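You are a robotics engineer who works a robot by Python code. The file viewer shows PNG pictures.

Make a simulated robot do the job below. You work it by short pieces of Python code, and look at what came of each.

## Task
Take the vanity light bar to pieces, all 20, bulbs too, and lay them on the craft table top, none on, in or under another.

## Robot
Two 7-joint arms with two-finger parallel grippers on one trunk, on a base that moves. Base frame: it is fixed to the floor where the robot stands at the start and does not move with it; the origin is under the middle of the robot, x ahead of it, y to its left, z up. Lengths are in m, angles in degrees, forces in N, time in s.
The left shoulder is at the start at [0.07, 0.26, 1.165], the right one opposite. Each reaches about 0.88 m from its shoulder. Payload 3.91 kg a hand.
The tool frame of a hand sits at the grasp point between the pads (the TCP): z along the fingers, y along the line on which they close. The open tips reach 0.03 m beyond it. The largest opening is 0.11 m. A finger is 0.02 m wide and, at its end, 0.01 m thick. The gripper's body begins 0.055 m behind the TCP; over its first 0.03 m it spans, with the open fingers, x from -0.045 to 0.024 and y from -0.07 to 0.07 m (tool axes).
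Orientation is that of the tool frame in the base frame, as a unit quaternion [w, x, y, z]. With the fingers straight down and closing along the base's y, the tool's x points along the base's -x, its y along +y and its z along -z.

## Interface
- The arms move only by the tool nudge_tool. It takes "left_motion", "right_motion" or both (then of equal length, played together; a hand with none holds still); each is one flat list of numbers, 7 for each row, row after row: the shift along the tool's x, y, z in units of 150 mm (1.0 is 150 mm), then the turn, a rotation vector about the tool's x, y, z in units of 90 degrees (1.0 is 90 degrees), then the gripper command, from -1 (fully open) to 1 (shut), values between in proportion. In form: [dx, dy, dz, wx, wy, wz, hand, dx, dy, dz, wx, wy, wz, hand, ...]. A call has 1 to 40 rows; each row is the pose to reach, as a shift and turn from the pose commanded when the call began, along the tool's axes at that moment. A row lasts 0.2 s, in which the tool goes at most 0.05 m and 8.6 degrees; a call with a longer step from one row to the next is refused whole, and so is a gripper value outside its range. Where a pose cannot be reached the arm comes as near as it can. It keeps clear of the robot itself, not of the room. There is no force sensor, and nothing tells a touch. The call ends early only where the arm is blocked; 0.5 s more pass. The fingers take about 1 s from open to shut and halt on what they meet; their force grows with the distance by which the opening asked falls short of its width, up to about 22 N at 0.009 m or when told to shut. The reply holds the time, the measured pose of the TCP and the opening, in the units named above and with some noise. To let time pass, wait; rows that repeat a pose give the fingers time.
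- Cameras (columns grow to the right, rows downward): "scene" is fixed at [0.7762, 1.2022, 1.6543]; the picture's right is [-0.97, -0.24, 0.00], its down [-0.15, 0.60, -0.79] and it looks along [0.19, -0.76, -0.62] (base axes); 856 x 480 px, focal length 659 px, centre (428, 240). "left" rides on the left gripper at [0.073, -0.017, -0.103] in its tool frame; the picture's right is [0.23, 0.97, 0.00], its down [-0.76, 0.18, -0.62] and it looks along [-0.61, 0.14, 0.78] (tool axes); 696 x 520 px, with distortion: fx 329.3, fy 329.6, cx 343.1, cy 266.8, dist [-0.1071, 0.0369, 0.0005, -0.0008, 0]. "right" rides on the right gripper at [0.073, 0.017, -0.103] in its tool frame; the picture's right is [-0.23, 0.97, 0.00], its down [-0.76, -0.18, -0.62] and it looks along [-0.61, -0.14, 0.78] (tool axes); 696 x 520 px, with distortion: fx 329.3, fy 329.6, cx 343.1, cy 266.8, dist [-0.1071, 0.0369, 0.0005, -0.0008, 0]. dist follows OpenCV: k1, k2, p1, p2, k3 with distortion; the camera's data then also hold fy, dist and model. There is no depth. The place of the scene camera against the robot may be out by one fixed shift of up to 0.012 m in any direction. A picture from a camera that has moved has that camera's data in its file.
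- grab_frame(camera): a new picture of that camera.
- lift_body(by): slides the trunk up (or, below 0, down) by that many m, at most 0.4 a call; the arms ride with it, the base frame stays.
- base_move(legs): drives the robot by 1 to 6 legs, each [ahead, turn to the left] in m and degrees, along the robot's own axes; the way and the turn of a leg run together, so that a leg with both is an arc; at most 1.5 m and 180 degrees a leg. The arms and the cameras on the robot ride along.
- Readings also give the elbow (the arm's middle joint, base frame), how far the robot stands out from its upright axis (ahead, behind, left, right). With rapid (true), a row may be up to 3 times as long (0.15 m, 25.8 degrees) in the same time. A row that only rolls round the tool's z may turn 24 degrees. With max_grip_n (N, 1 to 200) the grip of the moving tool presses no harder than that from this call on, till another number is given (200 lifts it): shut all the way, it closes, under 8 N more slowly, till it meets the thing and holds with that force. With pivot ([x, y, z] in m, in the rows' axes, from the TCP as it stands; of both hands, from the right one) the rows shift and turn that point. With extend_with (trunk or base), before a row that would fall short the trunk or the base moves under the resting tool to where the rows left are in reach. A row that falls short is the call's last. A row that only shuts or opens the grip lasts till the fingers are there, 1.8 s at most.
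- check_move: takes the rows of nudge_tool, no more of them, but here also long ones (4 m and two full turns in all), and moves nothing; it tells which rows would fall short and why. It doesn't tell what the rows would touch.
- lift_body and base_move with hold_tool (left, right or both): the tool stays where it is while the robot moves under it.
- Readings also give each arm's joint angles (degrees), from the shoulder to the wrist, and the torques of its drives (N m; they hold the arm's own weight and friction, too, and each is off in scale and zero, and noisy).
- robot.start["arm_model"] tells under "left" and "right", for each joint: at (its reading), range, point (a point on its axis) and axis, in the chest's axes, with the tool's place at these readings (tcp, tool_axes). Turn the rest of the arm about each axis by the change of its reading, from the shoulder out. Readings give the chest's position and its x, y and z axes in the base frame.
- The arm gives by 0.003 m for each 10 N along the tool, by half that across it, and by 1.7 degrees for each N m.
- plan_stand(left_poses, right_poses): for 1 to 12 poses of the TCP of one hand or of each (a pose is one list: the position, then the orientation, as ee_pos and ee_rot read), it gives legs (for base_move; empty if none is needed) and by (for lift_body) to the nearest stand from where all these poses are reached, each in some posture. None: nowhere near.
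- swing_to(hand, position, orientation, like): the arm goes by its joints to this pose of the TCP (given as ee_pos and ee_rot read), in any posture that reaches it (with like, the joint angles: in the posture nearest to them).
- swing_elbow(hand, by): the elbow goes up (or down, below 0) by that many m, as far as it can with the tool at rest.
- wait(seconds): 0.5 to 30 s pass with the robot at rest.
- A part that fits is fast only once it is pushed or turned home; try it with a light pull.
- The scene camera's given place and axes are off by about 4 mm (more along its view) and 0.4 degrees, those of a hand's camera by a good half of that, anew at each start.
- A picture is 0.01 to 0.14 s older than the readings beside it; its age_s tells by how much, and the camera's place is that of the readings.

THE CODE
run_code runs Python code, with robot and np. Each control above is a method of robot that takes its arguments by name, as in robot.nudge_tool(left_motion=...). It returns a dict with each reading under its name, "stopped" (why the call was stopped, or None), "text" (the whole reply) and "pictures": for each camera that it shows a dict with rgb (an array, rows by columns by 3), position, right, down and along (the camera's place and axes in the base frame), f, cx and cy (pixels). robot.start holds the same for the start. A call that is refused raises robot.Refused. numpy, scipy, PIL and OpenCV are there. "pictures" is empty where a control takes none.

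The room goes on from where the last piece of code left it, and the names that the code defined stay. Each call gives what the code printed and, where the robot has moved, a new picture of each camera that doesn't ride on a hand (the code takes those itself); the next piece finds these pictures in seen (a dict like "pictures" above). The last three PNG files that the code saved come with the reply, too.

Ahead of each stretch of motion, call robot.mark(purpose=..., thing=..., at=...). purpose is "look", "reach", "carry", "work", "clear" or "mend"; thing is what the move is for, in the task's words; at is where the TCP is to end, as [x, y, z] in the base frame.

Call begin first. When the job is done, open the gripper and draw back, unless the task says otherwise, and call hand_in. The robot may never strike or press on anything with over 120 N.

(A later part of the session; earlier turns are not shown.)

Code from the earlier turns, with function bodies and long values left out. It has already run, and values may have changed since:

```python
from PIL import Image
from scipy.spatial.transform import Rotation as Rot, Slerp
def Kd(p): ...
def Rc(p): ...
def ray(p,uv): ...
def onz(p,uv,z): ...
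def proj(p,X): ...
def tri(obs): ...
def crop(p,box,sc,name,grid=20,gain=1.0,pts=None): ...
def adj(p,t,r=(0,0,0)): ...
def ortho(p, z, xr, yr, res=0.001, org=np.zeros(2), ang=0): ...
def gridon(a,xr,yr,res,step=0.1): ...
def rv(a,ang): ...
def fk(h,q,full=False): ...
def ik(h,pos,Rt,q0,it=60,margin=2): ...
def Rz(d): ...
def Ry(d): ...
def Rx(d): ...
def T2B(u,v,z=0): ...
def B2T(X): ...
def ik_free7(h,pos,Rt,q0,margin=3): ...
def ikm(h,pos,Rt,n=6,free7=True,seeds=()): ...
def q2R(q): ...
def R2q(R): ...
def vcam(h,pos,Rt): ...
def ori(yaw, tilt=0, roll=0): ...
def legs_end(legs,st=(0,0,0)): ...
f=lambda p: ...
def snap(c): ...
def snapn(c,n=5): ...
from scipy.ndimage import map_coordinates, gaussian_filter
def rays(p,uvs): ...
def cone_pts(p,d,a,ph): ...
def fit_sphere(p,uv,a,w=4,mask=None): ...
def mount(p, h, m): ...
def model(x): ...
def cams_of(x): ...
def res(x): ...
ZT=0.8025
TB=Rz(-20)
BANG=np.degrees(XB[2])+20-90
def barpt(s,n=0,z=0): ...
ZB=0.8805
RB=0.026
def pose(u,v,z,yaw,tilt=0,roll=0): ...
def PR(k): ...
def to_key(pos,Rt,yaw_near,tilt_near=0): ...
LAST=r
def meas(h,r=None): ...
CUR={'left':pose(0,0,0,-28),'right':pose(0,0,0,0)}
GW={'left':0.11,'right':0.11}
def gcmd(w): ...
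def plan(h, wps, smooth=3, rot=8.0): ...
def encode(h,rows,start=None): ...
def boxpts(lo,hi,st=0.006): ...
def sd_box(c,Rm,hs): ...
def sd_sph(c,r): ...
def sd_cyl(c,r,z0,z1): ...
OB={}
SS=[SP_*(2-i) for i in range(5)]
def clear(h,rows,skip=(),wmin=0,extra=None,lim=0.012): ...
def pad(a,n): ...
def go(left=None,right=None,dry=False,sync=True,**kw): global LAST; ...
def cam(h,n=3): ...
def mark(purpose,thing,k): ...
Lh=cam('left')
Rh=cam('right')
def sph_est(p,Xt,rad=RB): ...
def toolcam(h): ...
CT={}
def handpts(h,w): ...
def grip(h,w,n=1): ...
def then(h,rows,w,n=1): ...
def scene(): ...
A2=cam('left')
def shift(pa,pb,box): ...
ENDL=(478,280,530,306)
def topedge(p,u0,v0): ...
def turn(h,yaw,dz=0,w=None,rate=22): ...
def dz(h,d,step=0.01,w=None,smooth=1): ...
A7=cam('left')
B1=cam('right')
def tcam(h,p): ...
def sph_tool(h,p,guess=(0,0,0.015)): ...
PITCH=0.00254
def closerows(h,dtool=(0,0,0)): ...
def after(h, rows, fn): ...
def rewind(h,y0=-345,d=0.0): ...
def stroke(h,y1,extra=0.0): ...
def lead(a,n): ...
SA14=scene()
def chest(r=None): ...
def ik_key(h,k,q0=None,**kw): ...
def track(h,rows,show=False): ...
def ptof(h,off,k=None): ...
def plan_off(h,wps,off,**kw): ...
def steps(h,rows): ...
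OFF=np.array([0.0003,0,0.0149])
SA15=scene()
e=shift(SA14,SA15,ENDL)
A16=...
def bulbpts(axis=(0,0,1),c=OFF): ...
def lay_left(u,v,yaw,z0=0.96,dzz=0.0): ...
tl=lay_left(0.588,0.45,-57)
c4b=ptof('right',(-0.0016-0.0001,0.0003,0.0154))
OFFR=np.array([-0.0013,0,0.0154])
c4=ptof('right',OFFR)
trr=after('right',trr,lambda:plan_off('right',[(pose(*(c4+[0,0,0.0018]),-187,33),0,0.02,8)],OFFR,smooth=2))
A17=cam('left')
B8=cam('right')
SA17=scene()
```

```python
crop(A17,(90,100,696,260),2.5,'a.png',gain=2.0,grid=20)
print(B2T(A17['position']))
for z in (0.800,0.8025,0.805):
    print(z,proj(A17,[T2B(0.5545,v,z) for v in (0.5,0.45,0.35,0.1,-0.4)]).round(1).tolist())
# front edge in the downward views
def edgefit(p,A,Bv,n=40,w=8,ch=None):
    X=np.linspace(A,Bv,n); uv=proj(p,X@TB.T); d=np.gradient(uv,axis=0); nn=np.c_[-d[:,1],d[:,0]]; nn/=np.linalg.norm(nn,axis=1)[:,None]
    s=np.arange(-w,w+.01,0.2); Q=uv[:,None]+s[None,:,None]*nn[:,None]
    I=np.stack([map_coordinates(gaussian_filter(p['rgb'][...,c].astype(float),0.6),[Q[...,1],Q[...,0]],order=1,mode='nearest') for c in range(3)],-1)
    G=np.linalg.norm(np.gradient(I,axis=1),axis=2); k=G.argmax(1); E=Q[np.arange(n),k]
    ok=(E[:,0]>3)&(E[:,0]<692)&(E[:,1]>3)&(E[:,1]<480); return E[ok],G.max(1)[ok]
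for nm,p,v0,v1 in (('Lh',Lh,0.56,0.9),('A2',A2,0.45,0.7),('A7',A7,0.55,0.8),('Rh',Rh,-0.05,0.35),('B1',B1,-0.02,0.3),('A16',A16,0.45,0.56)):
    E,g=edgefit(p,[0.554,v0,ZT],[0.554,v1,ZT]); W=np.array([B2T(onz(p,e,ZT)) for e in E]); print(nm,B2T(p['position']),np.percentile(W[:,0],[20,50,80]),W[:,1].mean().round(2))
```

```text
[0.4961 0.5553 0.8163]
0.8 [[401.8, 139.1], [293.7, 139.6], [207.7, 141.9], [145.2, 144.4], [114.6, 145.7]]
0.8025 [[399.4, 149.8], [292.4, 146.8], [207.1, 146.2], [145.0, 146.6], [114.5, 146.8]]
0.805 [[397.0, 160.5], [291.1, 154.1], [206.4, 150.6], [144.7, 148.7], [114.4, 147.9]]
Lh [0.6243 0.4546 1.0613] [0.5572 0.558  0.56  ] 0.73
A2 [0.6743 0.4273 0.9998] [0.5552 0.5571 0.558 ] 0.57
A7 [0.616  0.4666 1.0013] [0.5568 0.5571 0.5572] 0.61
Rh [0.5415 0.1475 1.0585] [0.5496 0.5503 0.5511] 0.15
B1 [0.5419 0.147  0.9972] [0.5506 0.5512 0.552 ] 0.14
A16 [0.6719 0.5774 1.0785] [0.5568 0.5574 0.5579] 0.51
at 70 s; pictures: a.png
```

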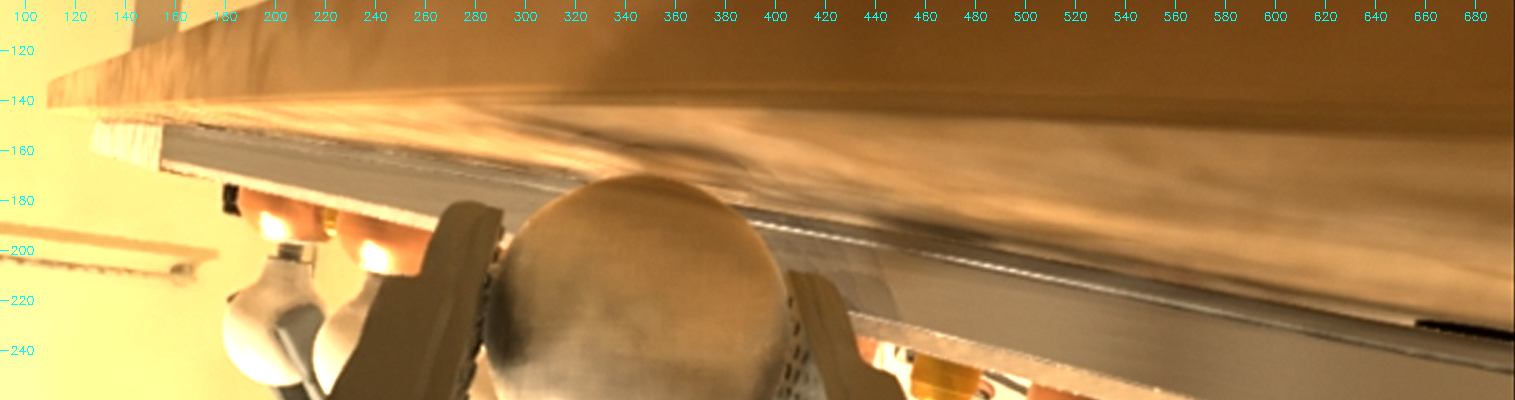

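```python
crop(A17,(280,125,520,245),6,'a.png',gain=2.0,grid=10)
edge=[(200,140.2),(260,139.5),(400,141.5),(500,144.7),(600,149.5),(690,154.8)]
foot=[(200,154.5),(260,163.5),(300,170.0),(420,186.5),(560,211.5),(640,226)]
top=[(200,176),(260,187.5),(440,228.5),(540,254.5)]
def online(p,uv,A,d):
    o,v=ray(p,uv);o=B2T(o);v=B2T(v);n=np.array([d[1],-d[0],0]);t=(np.array(A)-o)@n/(v@n);return o+t*v
eb=Rz(BANG)@[0,1,0]
for nm,L_,A,d in (('edge',edge,[0.557,0.51,0],[0.013,1,0]),('foot',foot,barpt(0,-0.0365),eb),('top',top,barpt(0,-0.0375),eb)):
    print(nm,[online(A17,uv,A,d)[1:].round(4).tolist() for uv in L_])
print(sph_est(A17,np.array([0.588,0.45,0.8285])))
```

```text
edge [[0.3325, 0.7987], [0.4192, 0.7993], [0.4974, 0.7999], [0.5229, 0.8], [0.5395, 0.8001], [0.5499, 0.8004]]
foot [[0.2064, 0.8022], [0.3068, 0.803], [0.3534, 0.8034], [0.4446, 0.802], [0.5092, 0.8021], [0.5357, 0.802]]
top [[0.2146, 0.8227], [0.3135, 0.8211], [0.4614, 0.8205], [0.5072, 0.8209]]
(array([0.5866, 0.4494, 0.8298]), array([0.5781, 0.4593, 0.8285]), 0.14, 47)
at 70 s; pictures: a.png
```

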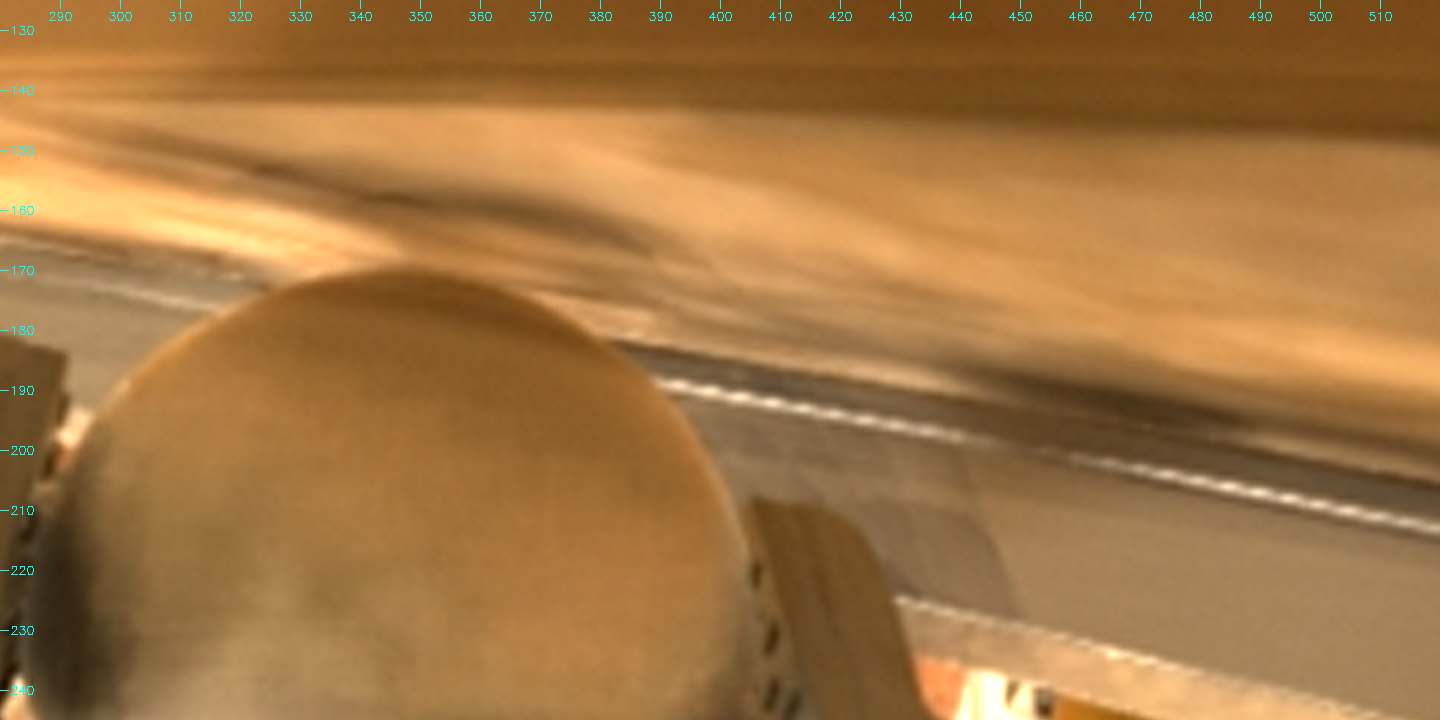

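```python
ZT=0.800
OB['table']=sd_box([0.868,0.365,ZT-0.02],Rz(-0.7),[0.314,0.775,0.02])
tl=dz('left',-0.0034,step=0.002); tl=np.vstack([tl,tl[-1:],tl[-1:]]); tl=then('left',tl,0.061)
trr=dz('right',0.005,step=0.002)
go(tl,trr,sync=False)
A18=cam('left');B9=cam('right');SA18=scene()
print(sph_tool('left',A18),sph_tool('right',B9))
print('collar',shift(B8,B9,(285,80,375,125)),'knob',shift(B8,B9,(395,85,455,145)),'pan',shift(B8,B9,(440,0,490,40)), shift(SA17,SA18,(630,188,660,205)))
Image.fromarray(np.hstack([A18['rgb'],B9['rgb']])).save('a.png')
```

```text
left t=71.5 at [  0.5788   0.4614   0.8319 -56.6134  64.0324  -0.4205] err mm [-2.   0.3 -0. ] deg [ 0.39  0.03 -0.42] w 0.0608 q [42.4, 51.7, -92.9, 132.9, 8.1, -32.0, 47.0]
right t=71.5 at [   0.6261    0.1503    0.906  -186.9701   33.1791    0.1936] err mm [-0.6 -1.1 -0. ] deg [0.03 0.18 0.19] w 0.0509 q [107.1, 23.0, -127.0, 97.7, -66.2, 44.1, -14.3]
(array([ 0.0012, -0.0002,  0.014 ]), 0.24, 59) (array([-0.0013, -0.0005,  0.0155]), 0.1, 57)
collar None knob (array([0.39, 3.43], dtype=float32), 0.134) pan None (array([-0.05, -0.02], dtype=float32), 0.993)
at 72 s; pictures: scene, a.png
```

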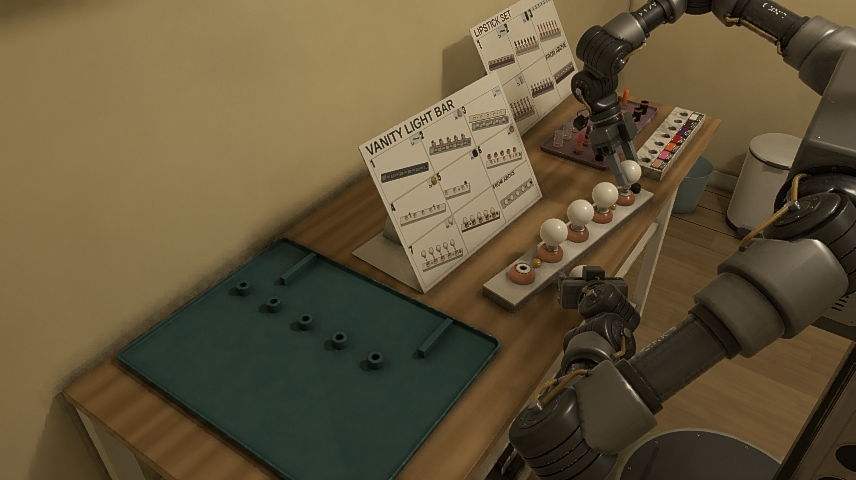

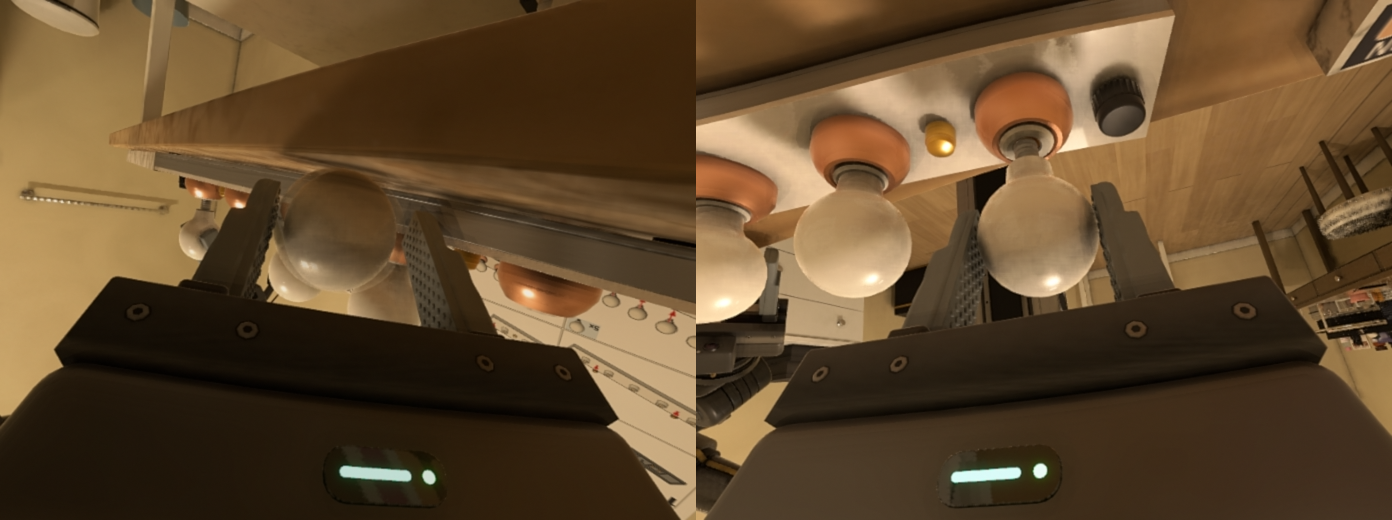

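```python
r1=robot.grab_frame(camera='left');print(r1['text'])
A19=cam('left')
print(sph_tool('left',A19,(0.0003,-0.004,0.0147)),sph_tool('left',A18,(0.0003,-0.004,0.0147)))
Image.fromarray(np.hstack([crop(p,(250,140,450,310),2.6,'a2.jpg',gain=2.0,grid=20) for p in (A17,A18,A19)])).save('a.png')
```

```text
taken
(array([ 0.002 , -0.0044,  0.0134]), 0.29, 55) (array([ 0.0018, -0.0044,  0.0137]), 0.42, 59)
at 72 s; pictures: a.png
```

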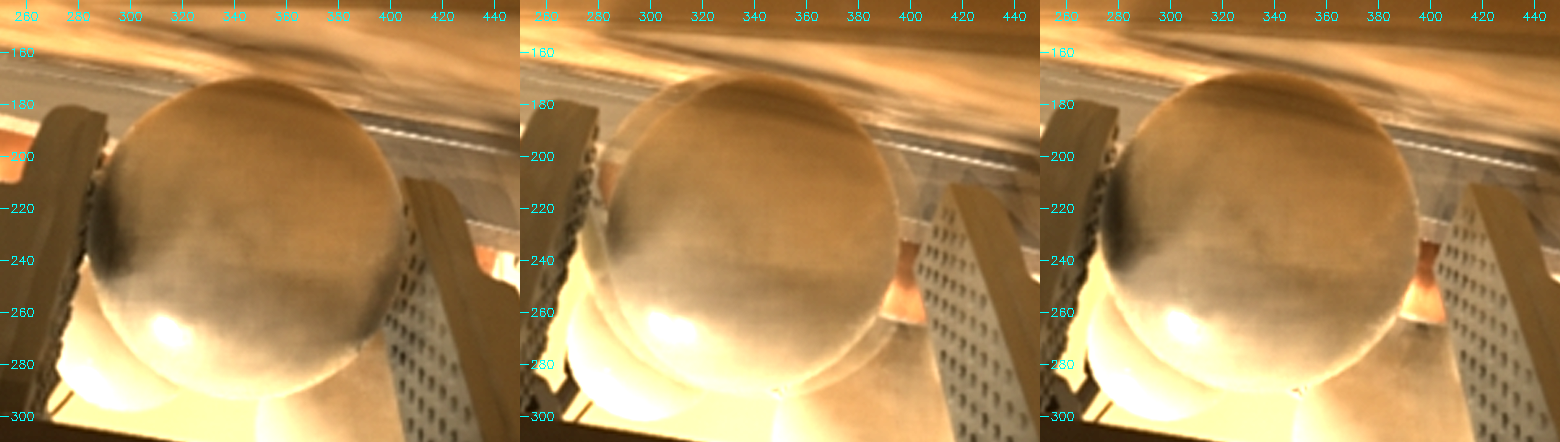

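```python
mark('clear','bulb 1',CUR['left'])
k=CUR['left'].copy();k[:3]+=ori(*k[3:6])@[0,-0.005,0]
tl=plan('left',[(k,0.071,'3')],smooth=1)
del OB['bulb4']
c4=ptof('right',OFFR)
trr=plan_off('right',[(pose(*(c4+[0,0,0.03]),-187,33),None,0.01),(pose(0.70,0.135,0.955,-184,12),None,0.025,6)],OFFR,smooth=2)
BAXR=ori(0,33).T@[0,0,-1]
print(clear('right',trr,wmin=0.051,extra=bulbpts(BAXR,OFFR),lim=0.02))
go(tl,trr,sync=False)
for i in range(4):
    p=cam('left',1);print(sph_tool('left',p,(0.002,0.0,0.0134)),p['raw']['r'])
A20=p;SA20=scene()
crop(A20,(250,140,450,310),4,'a.png',gain=2.0,grid=20)
```

```text
{'bulb3': (0.0177, 0), 'collar4': (0.0041, 0), 'socket4': (-0.0009, 0)}
left t=74.2 at [  0.5755   0.4593   0.8317 -56.7225  63.9722  -0.2463] err mm [-1.1  0.9 -0.2] deg [ 0.28 -0.03 -0.25] w 0.0711 q [41.8, 51.3, -92.9, 133.3, 8.6, -32.7, 46.2]
right t=74.2 at [   0.7043    0.1345    0.969  -183.822    11.7988    0.2598] err mm [-0.2 -0.2 -0.8] deg [ 0.18 -0.2   0.26] w 0.0509 q [117.2, 23.9, -125.9, 96.8, -67.3, 33.0, -18.2]
(array([ 0.001 , -0.0017,  0.0137]), 0.22, 55) {'stopped': None, 'taken': ''}
(array([ 0.0017, -0.0018,  0.013 ]), 0.3, 53) {'stopped': None, 'taken': ''}
(array([ 0.001 , -0.0017,  0.0137]), 0.2, 54) {'stopped': None, 'taken': ''}
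(array([ 0.001 , -0.0017,  0.0137]), 0.22, 55) {'stopped': None, 'taken': ''}
at 74 s; pictures: scene, a.png
```

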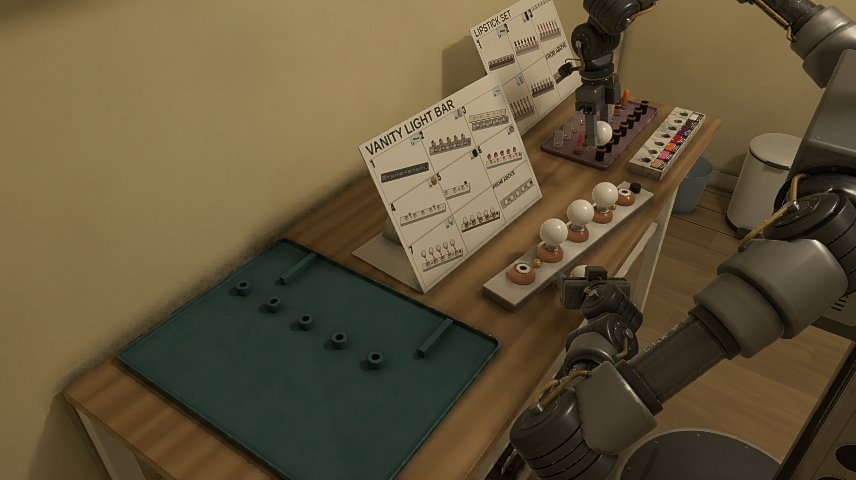

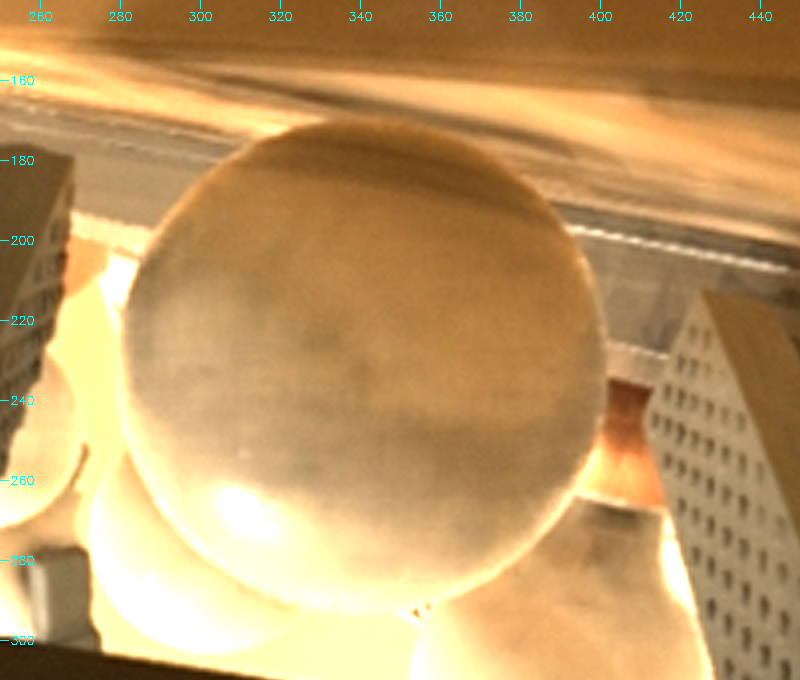

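```python
def placed_bulb(nm,c,az):
    c=np.array([c[0],c[1],ZT+RB]);a=Rz(az)@np.array([0.9,0,-0.436])
    f1=sd_sph(c,RB);f2=sd_sph(c+a*0.028,0.012);f3=sd_sph(c+a*0.043,0.008)
    OB[nm]=lambda P:np.minimum(np.minimum(f1(P),f2(P)),f3(P))
cb=ptof('left',(0.001,-0.0019,0.0137));print(cb);placed_bulb('P_bulb0',cb,-51)
k1=CUR['left'].copy();k1[:3]+=ori(*k1[3:6])@[-0.012,0,-0.05]
g1=np.array([0.6660,0.4158])
tl=plan('left',[(k1,None,0.014),(pose(0.575,0.50,0.955,-75,38),None,0.04,10),(pose(0.63,0.45,0.975,-150,0),None,0.04,16),(pose(*g1,0.955,-345,0),0.066,0.04,21)],smooth=2)
print(steps('left',tl),clear('left',tl,lim=0.02),track('left',tl))
def lay_tilted(h,u,v,yaw,off,tilt=-31,zhi=0.90):
    return plan_off(h,[(pose(u-0.015,v,zhi,yaw,tilt),None,0.035,7),(pose(u,v,ZT+RB+0.012,yaw,tilt),None,0.018),(pose(u,v,ZT+RB+0.0002,yaw,tilt),None,0.004)],off,smooth=2)
trr=lay_tilted('right',0.855,0.118,-182,OFFR)
trr=np.vstack([trr,trr[-1:],trr[-1:]])
print(steps('right',trr),clear('right',trr,wmin=0.07,extra=bulbpts(BAXR,OFFR),lim=0.02),track('right',trr))
go(tl,trr,dry=True)
```

```text
[0.5815 0.4474 0.825 ]
(np.float64(0.029), np.float64(20.4)) {'table': (0.0109, 0), 'bar': (0.0059, 0), 'P_bulb0': (0.0076, 0)} (array([ 132.,   -9., -145.,  108.,  -22.,   25., -144.]), np.float64(0.0088))
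(np.float64(0.022), np.float64(6.8)) {'table': (-0.0002, 16), 'sheet': (0.017, 11)} (array([ 100.,   25., -131.,   91.,  -41.,  -20.,  -24.]), np.float64(0.0001))
24 rows; every row is in reach
at 74 s; pictures: scene
```

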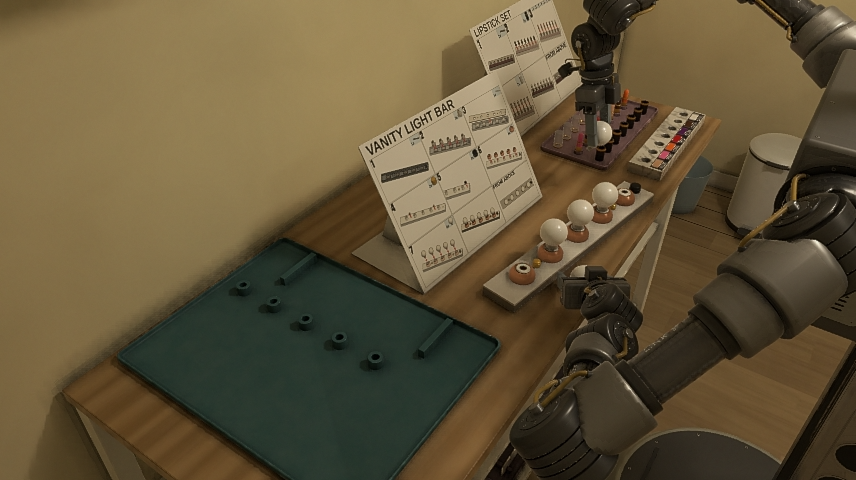

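```python
mark('carry','bulb 5',trr[-1])
trr=then('right',trr,0.068)
go(tl,trr,rapid=True)
A21=cam('left')
for i in range(4):
    p=cam('right',1);print(sph_tool('right',p,OFFR))
B10=cam('right');SA21=scene()
print(sph_est(A21,barpt(SS[1],0,ZB)),sph_tool('left',A21,(0,0,0.075)))
Image.fromarray(np.hstack([A21['rgb'],B10['rgb']])).save('a.png')
```

```text
left t=77.4 at [   0.563     0.4939    0.8994 -423.3971   54.058    -0.4571] err mm [-103.    78.1  -55.6] deg [-78.4   54.06  -0.46] w 0.0711 q [87.4, 53.1, -128.6, 143.3, 1.3, -32.9, 71.3]
right t=77.4 at [   0.8237    0.1187    0.9168 -181.9047  -27.8639    0.27  ] err mm [-24.5   0.4  76.7] deg [0.1  3.14 0.27] w 0.0509 q [107.9, 28.9, -125.0, 99.1, -52.5, -14.8, -20.4]
(array([-0.0014, -0.0005,  0.0154]), 0.12, 54)
(array([-0.0014, -0.0005,  0.0154]), 0.13, 52)
(array([-0.0014, -0.0005,  0.0154]), 0.11, 52)
(array([-0.0014, -0.0005,  0.0154]), 0.11, 53)
(array([0.668 , 0.4138, 0.8813]), array([0.6748, 0.4065, 0.8805]), 0.26, 46) (array([-0.009 ,  0.    ,  0.0945]), 0.93, 28)
at 77 s; pictures: scene, a.png
```

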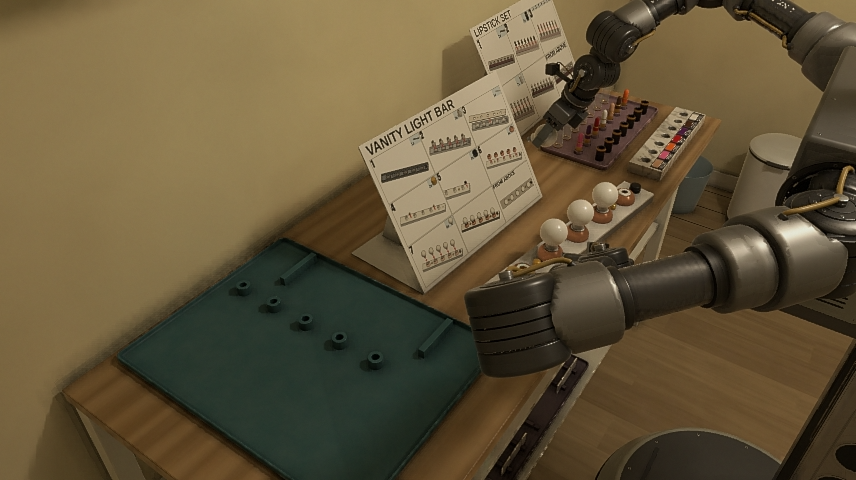

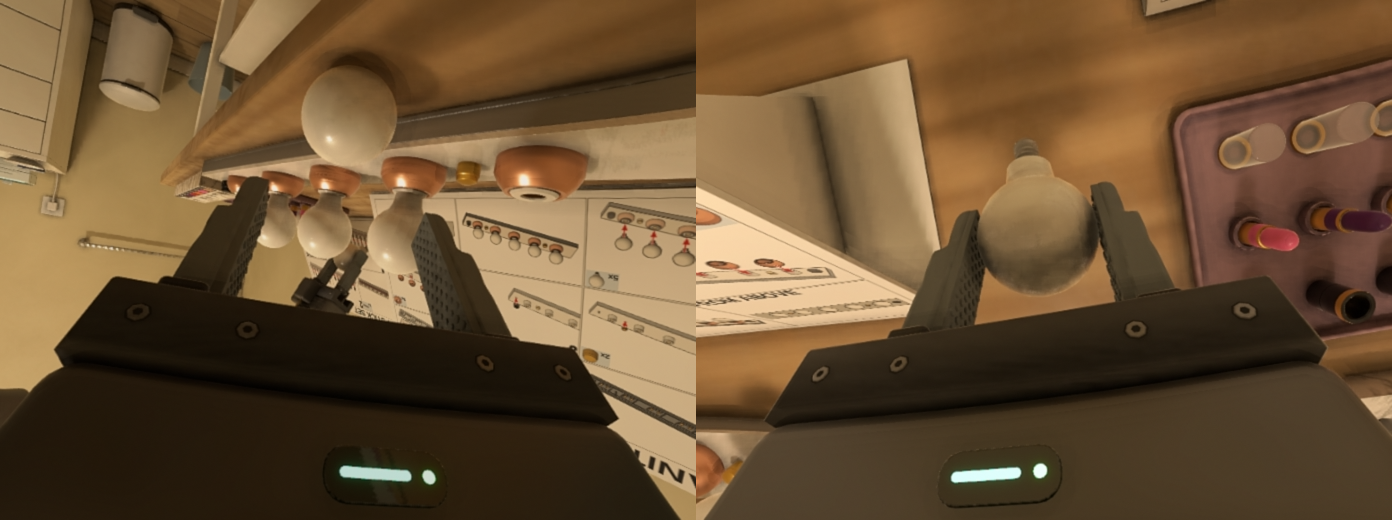

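```python
print(LAST['text'][:700]); print({k:v for k,v in LAST.items() if k in('stopped',)})
CUR['left'][3]=-60; CUR['left']=meas('left'); CUR['right']=meas('right'); GW['right']=0.0; GW['left']=0.071
print(CUR)
```

```text
time_s: 77.4
left_ee_pos: [0.698, 0.2715, 0.8994]
left_ee_rot: [0.337, 0.594, 0.664, -0.305]
left_grip_width: 0.0711
left_joint angles: [87.4, 53.1, -128.6, 143.3, 1.3, -32.9, 71.3]
left_joint torques: [18.82, -0.1, 4.75, 3.04, 2.06, 0.3, -0.1]
left_elbow: [0.7888, 0.6842, 1.1375]
left hand out of reach, approached as far as the arm can: row 7 (row 7: joint 4 at its end (1 is at the shoulder); short by 0.029 m and 9.0 degrees)
right_ee_pos: [0.8146, -0.1702, 0.9168]
right_ee_rot: [0.048, 0.953, -0.185, 0.236]
right_grip_width: 0.0509
right_joint angles: [107.9, 28.9, -125.0, 99.1, -52.5, -14.8, -20.4]
right_joint torques: [23.86, -1.16, 4.27, -0.59, -0.01, -0.03, 0.05]
right_elbow: [0.5341, 
{'stopped': None}
{'left': array([  0.563 ,   0.4939,   0.8994, -63.3971,  54.058 ,  -0.4571]), 'right': array([   0.8237,    0.1187,    0.9168, -181.9047,  -27.8639,    0.27  ])}
at 77 s; pictures: none, as the robot has not moved
```

```python
def go(left=None,right=None,dry=False,sync=True,quiet=False,**kw):
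    global LAST
    tr={h:t for h,t in (('left',left),('right',right)) if t is not None}
    n=max(len(t) for t in tr.values()); tr={h:pad(t,n) for h,t in tr.items()}
    if dry:
        rr=robot.check_move(**{h+'_motion':encode(h,t[np.unique(np.linspace(0,n-1,min(n,40)).round().astype(int))]) for h,t in tr.items()}); print(n,'rows;',rr['text'][:900]); return 'every row is in reach' in rr['text']
    bad=None
    for a in range(0,n,40):
        rr=robot.nudge_tool(**{h+'_motion':encode(h,t[a:a+40]) for h,t in tr.items()},**kw); LAST=rr
        extra=[l for l in rr['text'].split('\n') if l.split(':')[0] not in rr]
        if rr['stopped'] or any('reach' in l or 'block' in l or 'short' in l for l in extra):
            bad=str(rr['stopped'])+' '+' '.join(extra)
            for h,t in tr.items():
                seg=t[a:a+40]; pos=B2T(rr[h+'_ee_pos']); Rm=TB.T@q2R(rr[h+'_ee_rot'])
                j=int(np.argmin([np.linalg.norm(k[:3]-pos)+0.2*Rot.from_matrix(Rm.T@ori(*k[3:6])).magnitude() for k in seg]))
                CUR[h]=seg[j][:6].copy(); CUR[h]=meas(h); GW[h]=seg[j][6]
            break
        if extra: print('NOTE',extra)
        for h,t in tr.items(): CUR[h]=t[a:a+40][-1][:6].copy();GW[h]=t[a:a+40][-1][6]
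    for h in tr:
        m=meas(h);e=m-CUR[h]
        if not quiet or bad: print(h,'t=%.1f'%rr['time_s'],'at',m.round(4),'err mm',(e[:3]*1000).round(1),'deg',e[3:].round(2),'w',rr[h+'_grip_width'],'q',rr[h+'_joint angles'])
        if not bad and (sync is True or sync==h) and np.linalg.norm(e[:3])<0.004 and abs(e[3:]).max()<1: CUR[h]=CUR[h]+0.35*e
    if bad: raise RuntimeError('ended early: '+bad)
    return rr
tl=plan('left',[(pose(0.61,0.475,0.955,-75,40),None,0.03,8),(pose(0.655,0.435,0.98,-140,0),None,0.04,14),(pose(*g1,0.955,-345,0),0.066,0.04,21)],smooth=2)
print(steps('left',tl),clear('left',tl,lim=0.02),track('left',tl))
trr=plan_off('right',[(pose(0.853,0.118,0.872,-182,-31),None,0.02,7),(pose(0.855,0.118,ZT+RB+0.012,-182,-31),None,0.016),(pose(0.855,0.118,ZT+RB+0.0002,-182,-31),None,0.004)],OFFR,smooth=2)
trr=np.vstack([trr,trr[-1:],trr[-1:]]);trr=then('right',trr,0.07)
print(steps('right',trr),clear('right',trr,wmin=0.07,extra=bulbpts(BAXR,OFFR),lim=0.02),track('right',trr))
if go(tl,trr,dry=True) and track('left',tl)[1]<0.002:
    go(tl,trr,rapid=True)
    A21=cam('left')
    for i in range(4):
        p=cam('right',1);print(sph_tool('right',p,OFFR))
    B10=cam('right');SA21=scene()
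    print(sph_est(A21,barpt(SS[1],0,ZB)),sph_tool('left',A21,(0,0,0.075)))
    Image.fromarray(np.hstack([A21['rgb'],B10['rgb']])).save('a.png')
```

```text
(np.float64(0.028), np.float64(20.7)) {} (array([ 131.,   -9., -145.,  108.,  -23.,   24., -144.]), np.float64(0.0043))
(np.float64(0.017), np.float64(1.2)) {'table': (-0.0002, 12), 'sheet': (0.017, 6)} (array([  98.,   27., -127.,   91.,  -43.,  -21.,  -26.]), np.float64(0.0001))
20 rows; every row is in reach
at 77 s; pictures: scene
```

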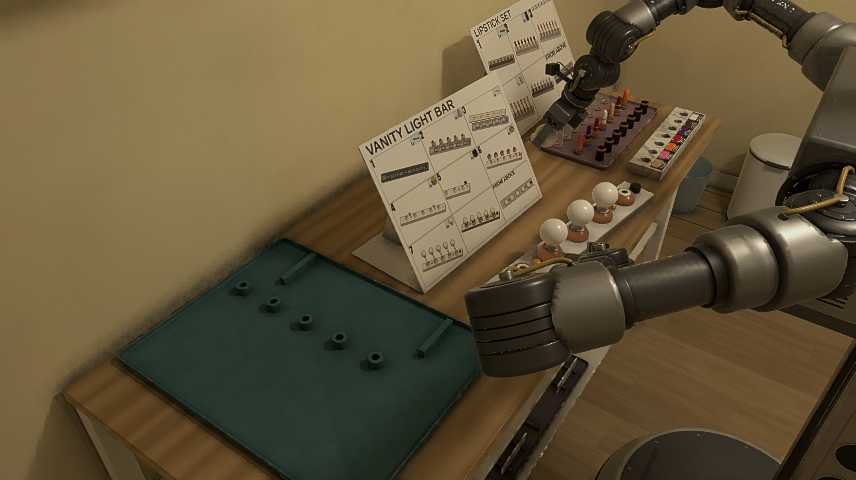

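```python
track('left',tl[:9],show=True)
tl=plan('left',[(pose(0.612,0.485,0.945,-72,46),None,0.025,8),(pose(0.665,0.45,0.975,-100,22),None,0.035,12),(pose(0.668,0.425,0.98,-170,0),None,0.04,16),(pose(*g1,0.955,-345,0),0.066,0.04,21)],smooth=2)
print();track('left',tl[:9],show=True);print(steps('left',tl),clear('left',tl,lim=0.02),track('left',tl))
```

```text
[  0.568   0.492   0.905 -64.582  52.622  -0.41 ] [  92.   51. -132.  142.    0.  -30.   75.] 0.0043
[  0.581   0.486   0.921 -67.955  48.536  -0.278] [ 102.   46. -133.  141.   -8.  -27.   86.] 0.0002
[  0.599   0.479   0.942 -72.937  42.913  -0.109] [ 111.   40. -133.  138.  -15.  -17.   95.] 0.0
[  0.613   0.472   0.956 -80.928  36.577  -0.015] [ 117.   35. -133.  132.  -20.   -5.   97.] 0.0001
[  0.622   0.464   0.962 -92.071  29.495   0.   ] [ 120.   28. -132.  126.  -24.    7.   92.] 0.0
[   0.63     0.457    0.966 -103.808   22.272    0.   ] [ 122.   21. -132.  120.  -28.   16.   85.] 0.0
[   0.638    0.45     0.971 -115.546   15.049    0.   ] [ 125.   14. -133.  116.  -32.   22.   76.] 0.0
[   0.646    0.443    0.975 -127.283    7.826    0.   ] [ 127.    7. -134.  113.  -35.   24.   66.] 0.0
[   0.653    0.437    0.978 -140.985    2.192    0.   ] [ 129.    2. -135.  112.  -36.   24.   55.] 0.0

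[  0.568   0.493   0.904 -64.212  53.294  -0.414] [  90.   52. -130.  142.    0.  -31.   74.] 0.004
[  0.581   0.491   0.916 -66.532  51.121  -0.29 ] [  97.   50. -131.  141.   -6.  -28.   81.] 0.0
[  0.599   0.487   0.932 -69.79   48.085  -0.127] [ 105.   46. -131.  138.  -11.  -21.   89.] 0.0001
[  0.616   0.481   0.946 -75.157  43.331  -0.025] [ 111.   42. -131.  134.  -17.  -12.   93.] 0.0002
[  0.633   0.471   0.957 -83.259  36.349   0.   ] [ 116.   35. -130.  127.  -22.    0.   94.] 0.0001
[  0.65    0.46    0.967 -92.266  28.688   0.   ] [ 119.   27. -130.  120.  -27.   11.   91.] 0.0
[   0.662    0.45     0.973 -103.188   21.964    0.   ] [ 121.   20. -130.  114.  -30.   20.   83.] 0.0
[   0.666    0.444    0.976 -117.003   16.656    0.   ] [ 123.   14. -132.  109.  -33.   27.   71.] 0.0
[   0.666    0.439    0.977 -132.019   11.937    0.   ] [ 125.    8. -134.  107.  -34.   30.   58.] 0.0
(np.float64(0.025), np.float64(20.7)) {} (array([ 131.,   -9., -145.,  108.,  -23.,   24., -144.]), np.float64(0.004))
at 77 s; pictures: none, as the robot has not moved
```

```python
go(tl,trr,rapid=True)
A21=cam('left')
for i in range(4):
    p=cam('right',1);print(sph_tool('right',p,OFFR))
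B10=cam('right');SA21=scene()
print(sph_est(A21,barpt(SS[1],0,ZB)),sph_tool('left',A21,(0,0,0.075)))
Image.fromarray(np.hstack([A21['rgb'],B10['rgb']])).save('a.png')
```

```text
left t=82.2 at [   0.6669    0.4182    0.955  -345.2731    0.3381    0.1303] err mm [0.9 2.4 0. ] deg [-0.27  0.34  0.13] w 0.0669 q [123.4, -0.4, -130.1, 106.8, -43.5, 21.5, -150.9]
right t=82.2 at [   0.8479    0.119     0.8405 -182.2126  -31.1812   -0.2131] err mm [-0.2  0.8  0.4] deg [-0.21 -0.18 -0.21] w 0.0699 q [96.3, 28.1, -123.5, 90.7, -45.0, -22.5, -28.1]
(array([-0.0022, -0.    ,  0.0169]), 0.93, 43)
(array([0.0002, 0.    , 0.014 ]), 1.06, 37)
(array([-0.0007,  0.0002,  0.014 ]), 0.86, 39)
(array([ 0.0004, -0.0001,  0.0104]), 0.89, 40)
(array([0.6662, 0.4149, 0.8803]), array([0.6661, 0.4149, 0.8805]), 0.06, 65) (array([ 0.0013, -0.0005,  0.074 ]), 0.08, 65)
at 82 s; pictures: scene, a.png
```

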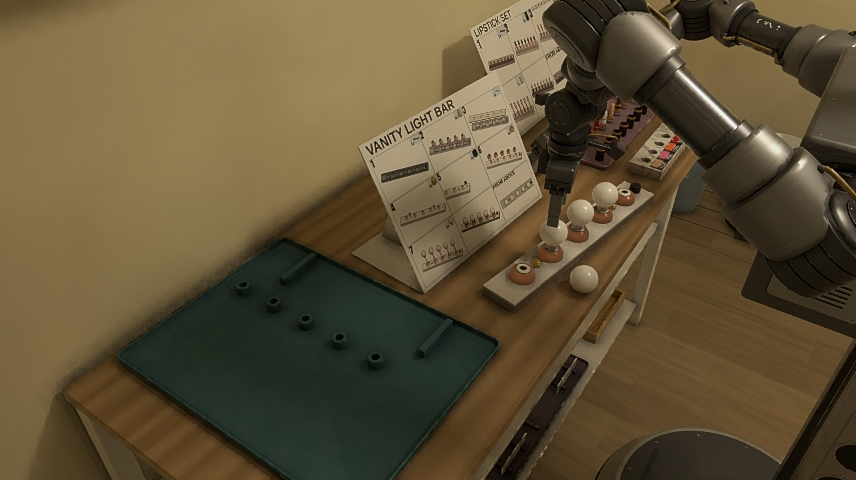

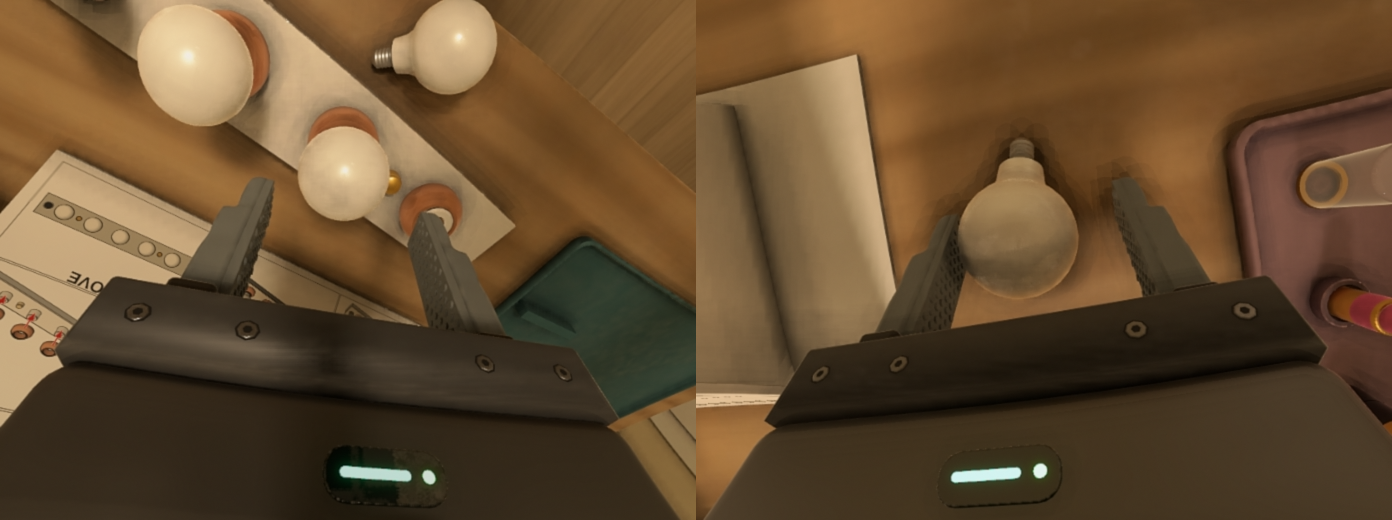

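```python
def sph_tool2(h,p,guesses):
    rs=[sph_tool(h,p,g) for g in guesses]; return min(rs,key=lambda r_:r_[1]-0.002*r_[2])
rb=sph_tool2('right',B10,[(-0.001,y,0.015) for y in(-0.009,-0.006,0,0.006,0.009)]);print(rb)
cb=ptof('right',rb[0]);placed_bulb('P_bulb4',cb,-9);print(cb)
g3=np.array([0.6333,0.2380])
k1=CUR['right'].copy();k1[2]+=0.055;k1[0]-=0.02
trr=grip('right',0.084,2)
trr=after('right',trr,lambda:plan('right',[(k1,None,0.014),(pose(0.72,0.16,0.97,-215,-8),0.07,0.04,12),(pose(*g3,0.955,-345,0),0.066,0.035,20)],smooth=2))
BIAS={'left':np.array([0.0003,0.0002,0]),'right':np.array([0.0003,-0.0005,0])}
def to_bulb(h,p,w=0.063):
    s,e,n=sph_tool(h,p,(0,0,CUR[h][2]-ZB)); assert e<0.2 and n>40,(s,e,n)
    c=ptof(h,s-BIAS[h]); k=CUR[h].copy(); k[:3]=c+[0,0,0.0147]; k[4:]=0; print(h,'bulb at',c)
    k0=k.copy();k0[2]+=0.03
    return plan(h,[(k0,w,0.02),(k,w,0.014)],smooth=2)
tl=to_bulb('left',A21)
print(steps('right',trr),clear('right',trr,lim=0.015),track('right',trr),clear('left',tl))
mark('reach','bulbs 2 and 4',trr[-1])
if go(tl,trr,dry=True):
    go(tl,trr,rapid=True)
    B11=cam('right');A22=cam('left');print(sph_tool('left',A22),sph_tool('right',B11,(0,0,0.075)))
    Image.fromarray(np.hstack([A22['rgb'],B11['rgb']])).save('a.png')
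```

```text
(array([-0.0014, -0.0093,  0.0166]), 0.1, 53)
[0.8558 0.1276 0.8253]
left bulb at [0.6656 0.4158 0.881 ]
(np.float64(0.038), np.float64(18.9)) {'table': (0.0093, 0), 'P_bulb4': (0.0032, 0)} (array([103.,  20., -97., 117., -82.,  10., 170.]), np.float64(0.0084)) {'bulb1': (0.0041, 4)}
19 rows; every row is in reach
left t=87.0 at [   0.6668    0.4172    0.8948 -345.2728    0.3434    0.0158] err mm [ 1.2  1.4 -0.9] deg [-0.18  0.34  0.02] w 0.0638 q [116.2, -2.1, -132.8, 105.2, -42.4, 14.9, -151.4]
right t=87.0 at [   0.6336    0.2356    0.9538 -345.1585    0.2238    0.1248] err mm [ 0.3 -2.4 -1.2] deg [-0.16  0.22  0.12] w 0.0659 q [103.6, 20.5, -98.1, 118.7, -80.9, 9.4, 173.0]
(array([ 0.0006, -0.0002,  0.0139]), 0.13, 75) (array([0.0008, 0.0023, 0.0741]), 0.1, 60)
at 87 s; pictures: scene, a.png
```

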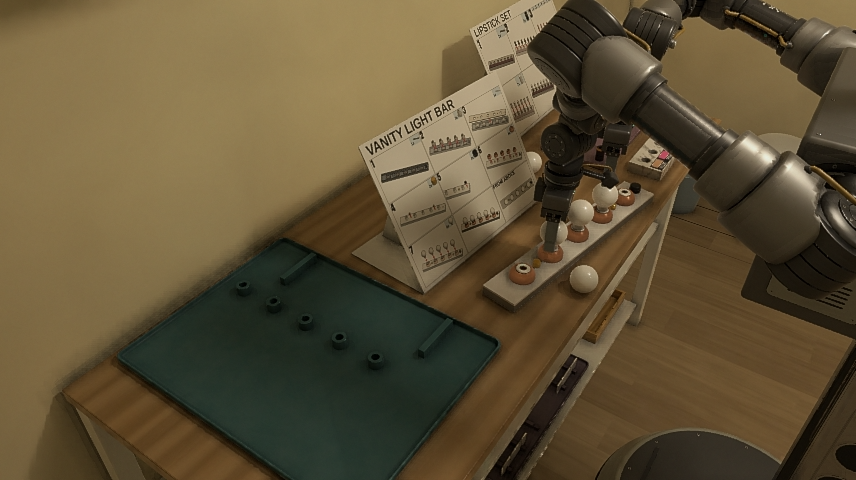

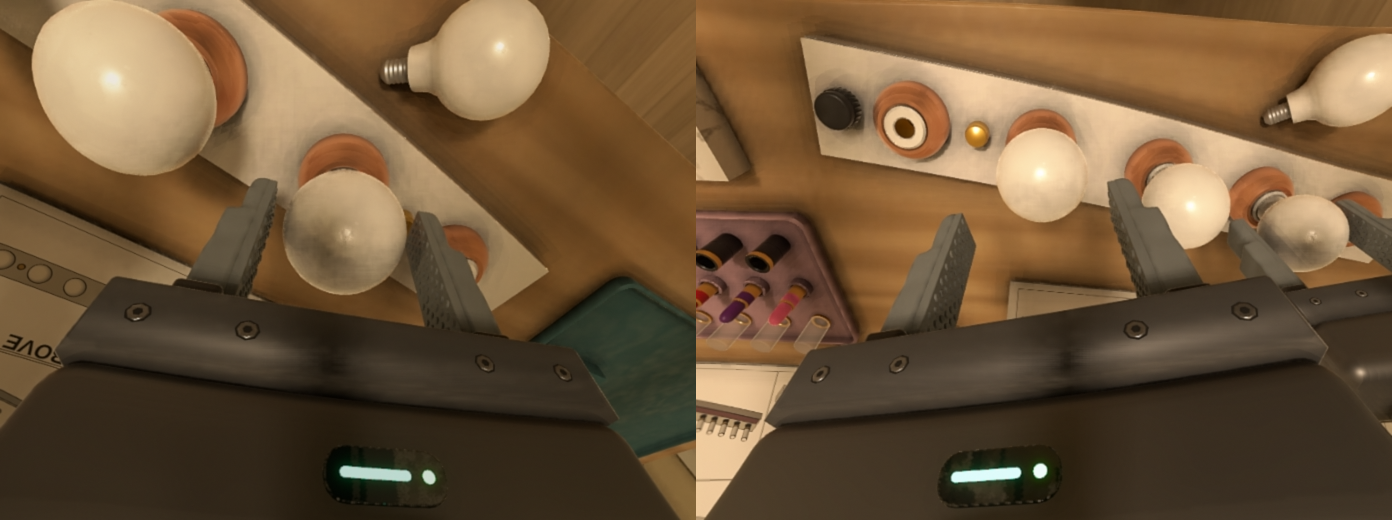

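```python
trr=to_bulb('right',B11)
trr[:,3]=np.linspace(CUR['right'][3],-338,len(trr)+1)[1:]
print(clear('right',trr))
go(None,trr,sync=False)
B12=cam('right');s=sph_tool('right',B12);print(s)
tl=stroke('left',-27);trr=stroke('right',-6)
go(tl,trr,dry=True)
def handgap(tl,trr):
    from scipy.spatial import cKDTree
    n=max(len(tl),len(trr));m=9
    for a,b_ in zip(pad(tl,n),pad(trr,n)):
        A=a[:3]+handpts('left',max(a[6],.05))@ori(*a[3:6]).T;B=b_[:3]+handpts('right',max(b_[6],.05))@ori(*b_[3:6]).T
        m=min(m,cKDTree(A).query(B)[0].min())
    return round(m,3)
print(handgap(tl,trr))
```

```text
right bulb at [0.6323 0.2398 0.8804]
{'bulb3': (0.0042, 4)}
right t=88.4 at [   0.6333    0.2407    0.8946 -337.8229    0.1124   -0.1167] err mm [ 1.   0.9 -0.5] deg [ 0.18  0.11 -0.12] w 0.0626 q [102.5, 17.6, -110.1, 117.2, -70.3, 3.3, 165.5]
(array([ 0.0001, -0.0018,  0.0151]), 0.12, 69)
18 rows; every row is in reach
0.002
at 88 s; pictures: scene
```

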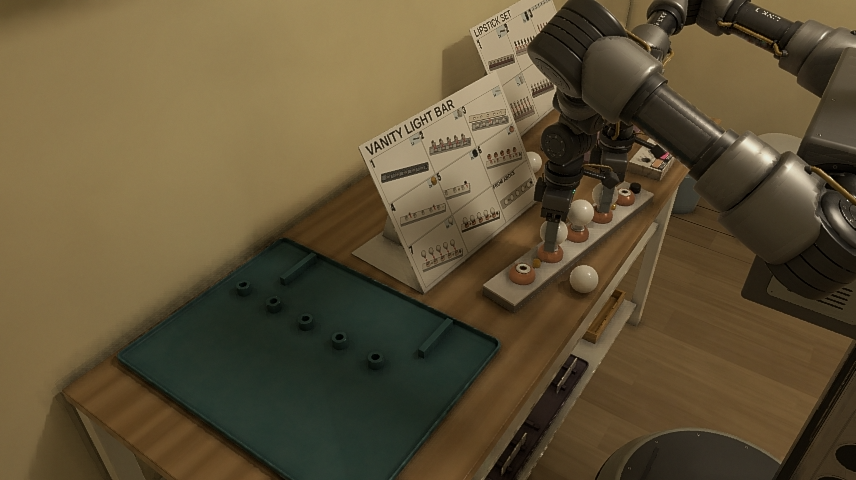

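```python
CAMBOX=boxpts(np.array([-.017,-.017,-.034]),np.array([.017,.017,0.002]),.007)
BODY=np.vstack([boxpts(np.array([-.027,-.07,-.115]),np.array([.027,.07,-.055]),.008),boxpts(np.array([-.046,-.022,-.11]),np.array([-.02,.022,-.055]),.008),boxpts(np.array([-.042,-.042,-.2]),np.array([.042,.042,-.115]),.012)])
def handpts(h,w):
    F=np.vstack([boxpts(np.array([-.01,0,0.01]),np.array([.01,.0105,.03]),.004),boxpts(np.array([-.0105,0,-.055]),np.array([.0105,.021,0.009]),.005)])
    cam_=CT[h][0]+CAMBOX@CT[h][1].T
    stalk=np.linspace(CT[h][0]-CT[h][1][:,2]*0.03,[0.03,0,-0.15],6)
    return np.vstack([F+[0,w/2,0],F*[1,-1,1]-[0,w/2,0],BODY,cam_,stalk])
print(handgap(tl,trr))
def stroke(h,y1,extra=0.0,d=(0,0,0),n=None):
    k=CUR[h].copy(); k[:3]+=ori(*k[3:6])@np.array(d,float)
    rows=np.array([np.r_[k,GW[h]],np.r_[k,0.0]]) if np.linalg.norm(d)>0 else np.array([np.r_[k,0.0]])
    return after(h,rows,lambda:turn(h,y1,(y1-CUR[h][3])/360*PITCH+extra,rate=abs(y1-CUR[h][3])/(n-0.01) if n else 23))
def rewind(h,y0,d=0.0,n=None):
    rows=np.array([np.r_[CUR[h],0.063]])
    return after(h,rows,lambda:turn(h,y0,d,rate=abs(y0-CUR[h][3])/(n-0.01) if n else 23))
def centre(h,p):
    s,e,n=sph_tool(h,p); d=s-BIAS[h]; d[2]=0
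    return (d if e<0.2 and n>40 and np.linalg.norm(d)<0.004 else np.zeros(3))+1e-6
def rise(h,p,i,j,guess):
    a=sph_est(p,barpt(SS[i],0,ZB+guess));b_=sph_est(p,barpt(SS[j],0,ZB)); return round((a[0][2]-b_[0][2])*1000,1),a[2:],b_[2:]
mark('work','bulbs 2 and 4',CUR['left'])
pl,pr=A22,B12;TL=TR=0
for it in range(3):
    dl,dr=centre('left',pl),centre('right',pr);print('centre',dl,dr)
    if np.linalg.norm(dl)<0.0007 and np.linalg.norm(dr)<0.0007: dl=dr=np.zeros(3)
    TL+=-27-CUR['left'][3];TR+=-6-CUR['right'][3]
    go(stroke('left',-27,d=dl,n=15),stroke('right',-6,d=dr,n=15),rapid=True,sync=False,max_grip_n=12)
    pl,pr=cam('left'),cam('right')
    print('turned',TL,TR,'rise',rise('left',pl,1,2,TL/360*PITCH),rise('right',pr,3,2,TR/360*PITCH),'expected',TL/360*2.54,TR/360*2.54)
    if it<2:
        go(rewind('left',-357,n=15),rewind('right',-338,n=15),rapid=True,sync=False)
        pl,pr=cam('left'),cam('right')
Image.fromarray(np.hstack([pl['rgb'],pr['rgb']])).save('a.png')
```

```text
0.014
centre [ 0.0003 -0.0004  0.    ] [-0.0002 -0.0013  0.    ]
left t=93.4 at [  0.6666   0.4135   0.8976 -27.0298   0.1781   0.4524] err mm [ 0.7 -2.4 -0. ] deg [-0.03  0.06  0.45] w 0.0508 q [101.9, 6.0, -109.1, 102.2, -70.5, 7.5, 158.8]
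right t=93.4 at [ 0.6341  0.2393  0.8972 -5.9034 -0.2235 -0.0514] err mm [ 1.2  0.6 -0.3] deg [ 0.1  -0.22 -0.05] w 0.051 q [113.7, 12.3, -127.3, 118.1, -51.8, 7.0, -163.9]
turned 318.15762513112884 332.0 rise (np.float64(2.7), (0.15, 61), (0.09, 62)) (np.float64(2.3), (0.12, 70), (0.09, 77)) expected 2.2447787995362978 2.3424444444444448
left t=97.7 at [   0.6662    0.4138    0.8973 -357.1354    0.2095    0.1474] err mm [ 0.4 -2.  -0.3] deg [-0.14  0.09  0.14] w 0.0628 q [115.4, -1.5, -131.1, 104.9, -44.6, 14.9, -163.9]
right t=97.7 at [   0.6345    0.2393    0.8975 -337.9376    0.0021    0.1146] err mm [1.6 0.5 0. ] deg [0.06 0.   0.11] w 0.0631 q [103.1, 17.8, -110.8, 117.0, -69.5, 3.7, 165.3]
centre [-0.0002  0.0004  0.    ] [0.0008 0.0006 0.    ]
left t=102.6 at [  0.6665   0.4182   0.8988 -26.9237  -0.0774   0.4663] err mm [ 0.5  1.9 -1.2] deg [ 0.08 -0.2   0.46] w 0.0509 q [102.3, 6.0, -109.2, 102.2, -70.4, 8.2, 158.9]
right t=102.6 at [ 0.6314  0.2411  0.8992 -6.2384 -0.2232 -0.052 ] err mm [-0.5  2.1 -0.6] deg [-0.24 -0.22 -0.05] w 0.0508 q [114.7, 11.8, -128.1, 118.4, -50.7, 7.4, -163.3]
turned 648.1576251311288 664.0 rise (np.float64(5.2), (0.15, 61), (0.1, 61)) (np.float64(4.8), (0.11, 68), (0.06, 76)) expected 4.573112132869632 4.6848888888888895
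left t=106.9 at [   0.6671    0.4174    0.8998 -357.3621    0.1919    0.261 ] err mm [ 1.   1.1 -0.2] deg [-0.36  0.07  0.26] w 0.0628 q [115.8, -1.1, -130.7, 105.2, -44.8, 15.2, -164.0]
right t=106.9 at [   0.6342    0.2398    0.8982 -337.9373   -0.227     0.1187] err mm [ 2.3  0.8 -1.6] deg [ 0.06 -0.23  0.12] w 0.0629 q [102.2, 18.2, -108.6, 117.1, -71.7, 3.9, 165.2]
centre [ 0.0002 -0.0006  0.    ] [ 0.0002 -0.0001  0.    ]
left t=111.5 at [  0.6651   0.4166   0.9027 -26.7733  -0.1052  -0.0455] err mm [-0.9  0.3  0.4] deg [ 0.23 -0.23 -0.05] w 0.0511 q [102.1, 6.3, -108.5, 101.9, -70.9, 8.4, 158.5]
right t=111.5 at [ 0.6335  0.24    0.9022 -6.015  -0.      0.    ] err mm [1.6 1.  0. ] deg [-0.02 -0.    0.  ] w 0.0511 q [113.9, 12.7, -126.6, 118.3, -52.4, 7.1, -163.9]
turned 978.1576251311288 996.0 rise (np.float64(7.1), (0.05, 57), (0.14, 64)) (np.float64(7.5), (0.13, 68), (0.13, 77)) expected 6.901445466202964 7.027333333333333
at 111 s; pictures: scene, a.png
```

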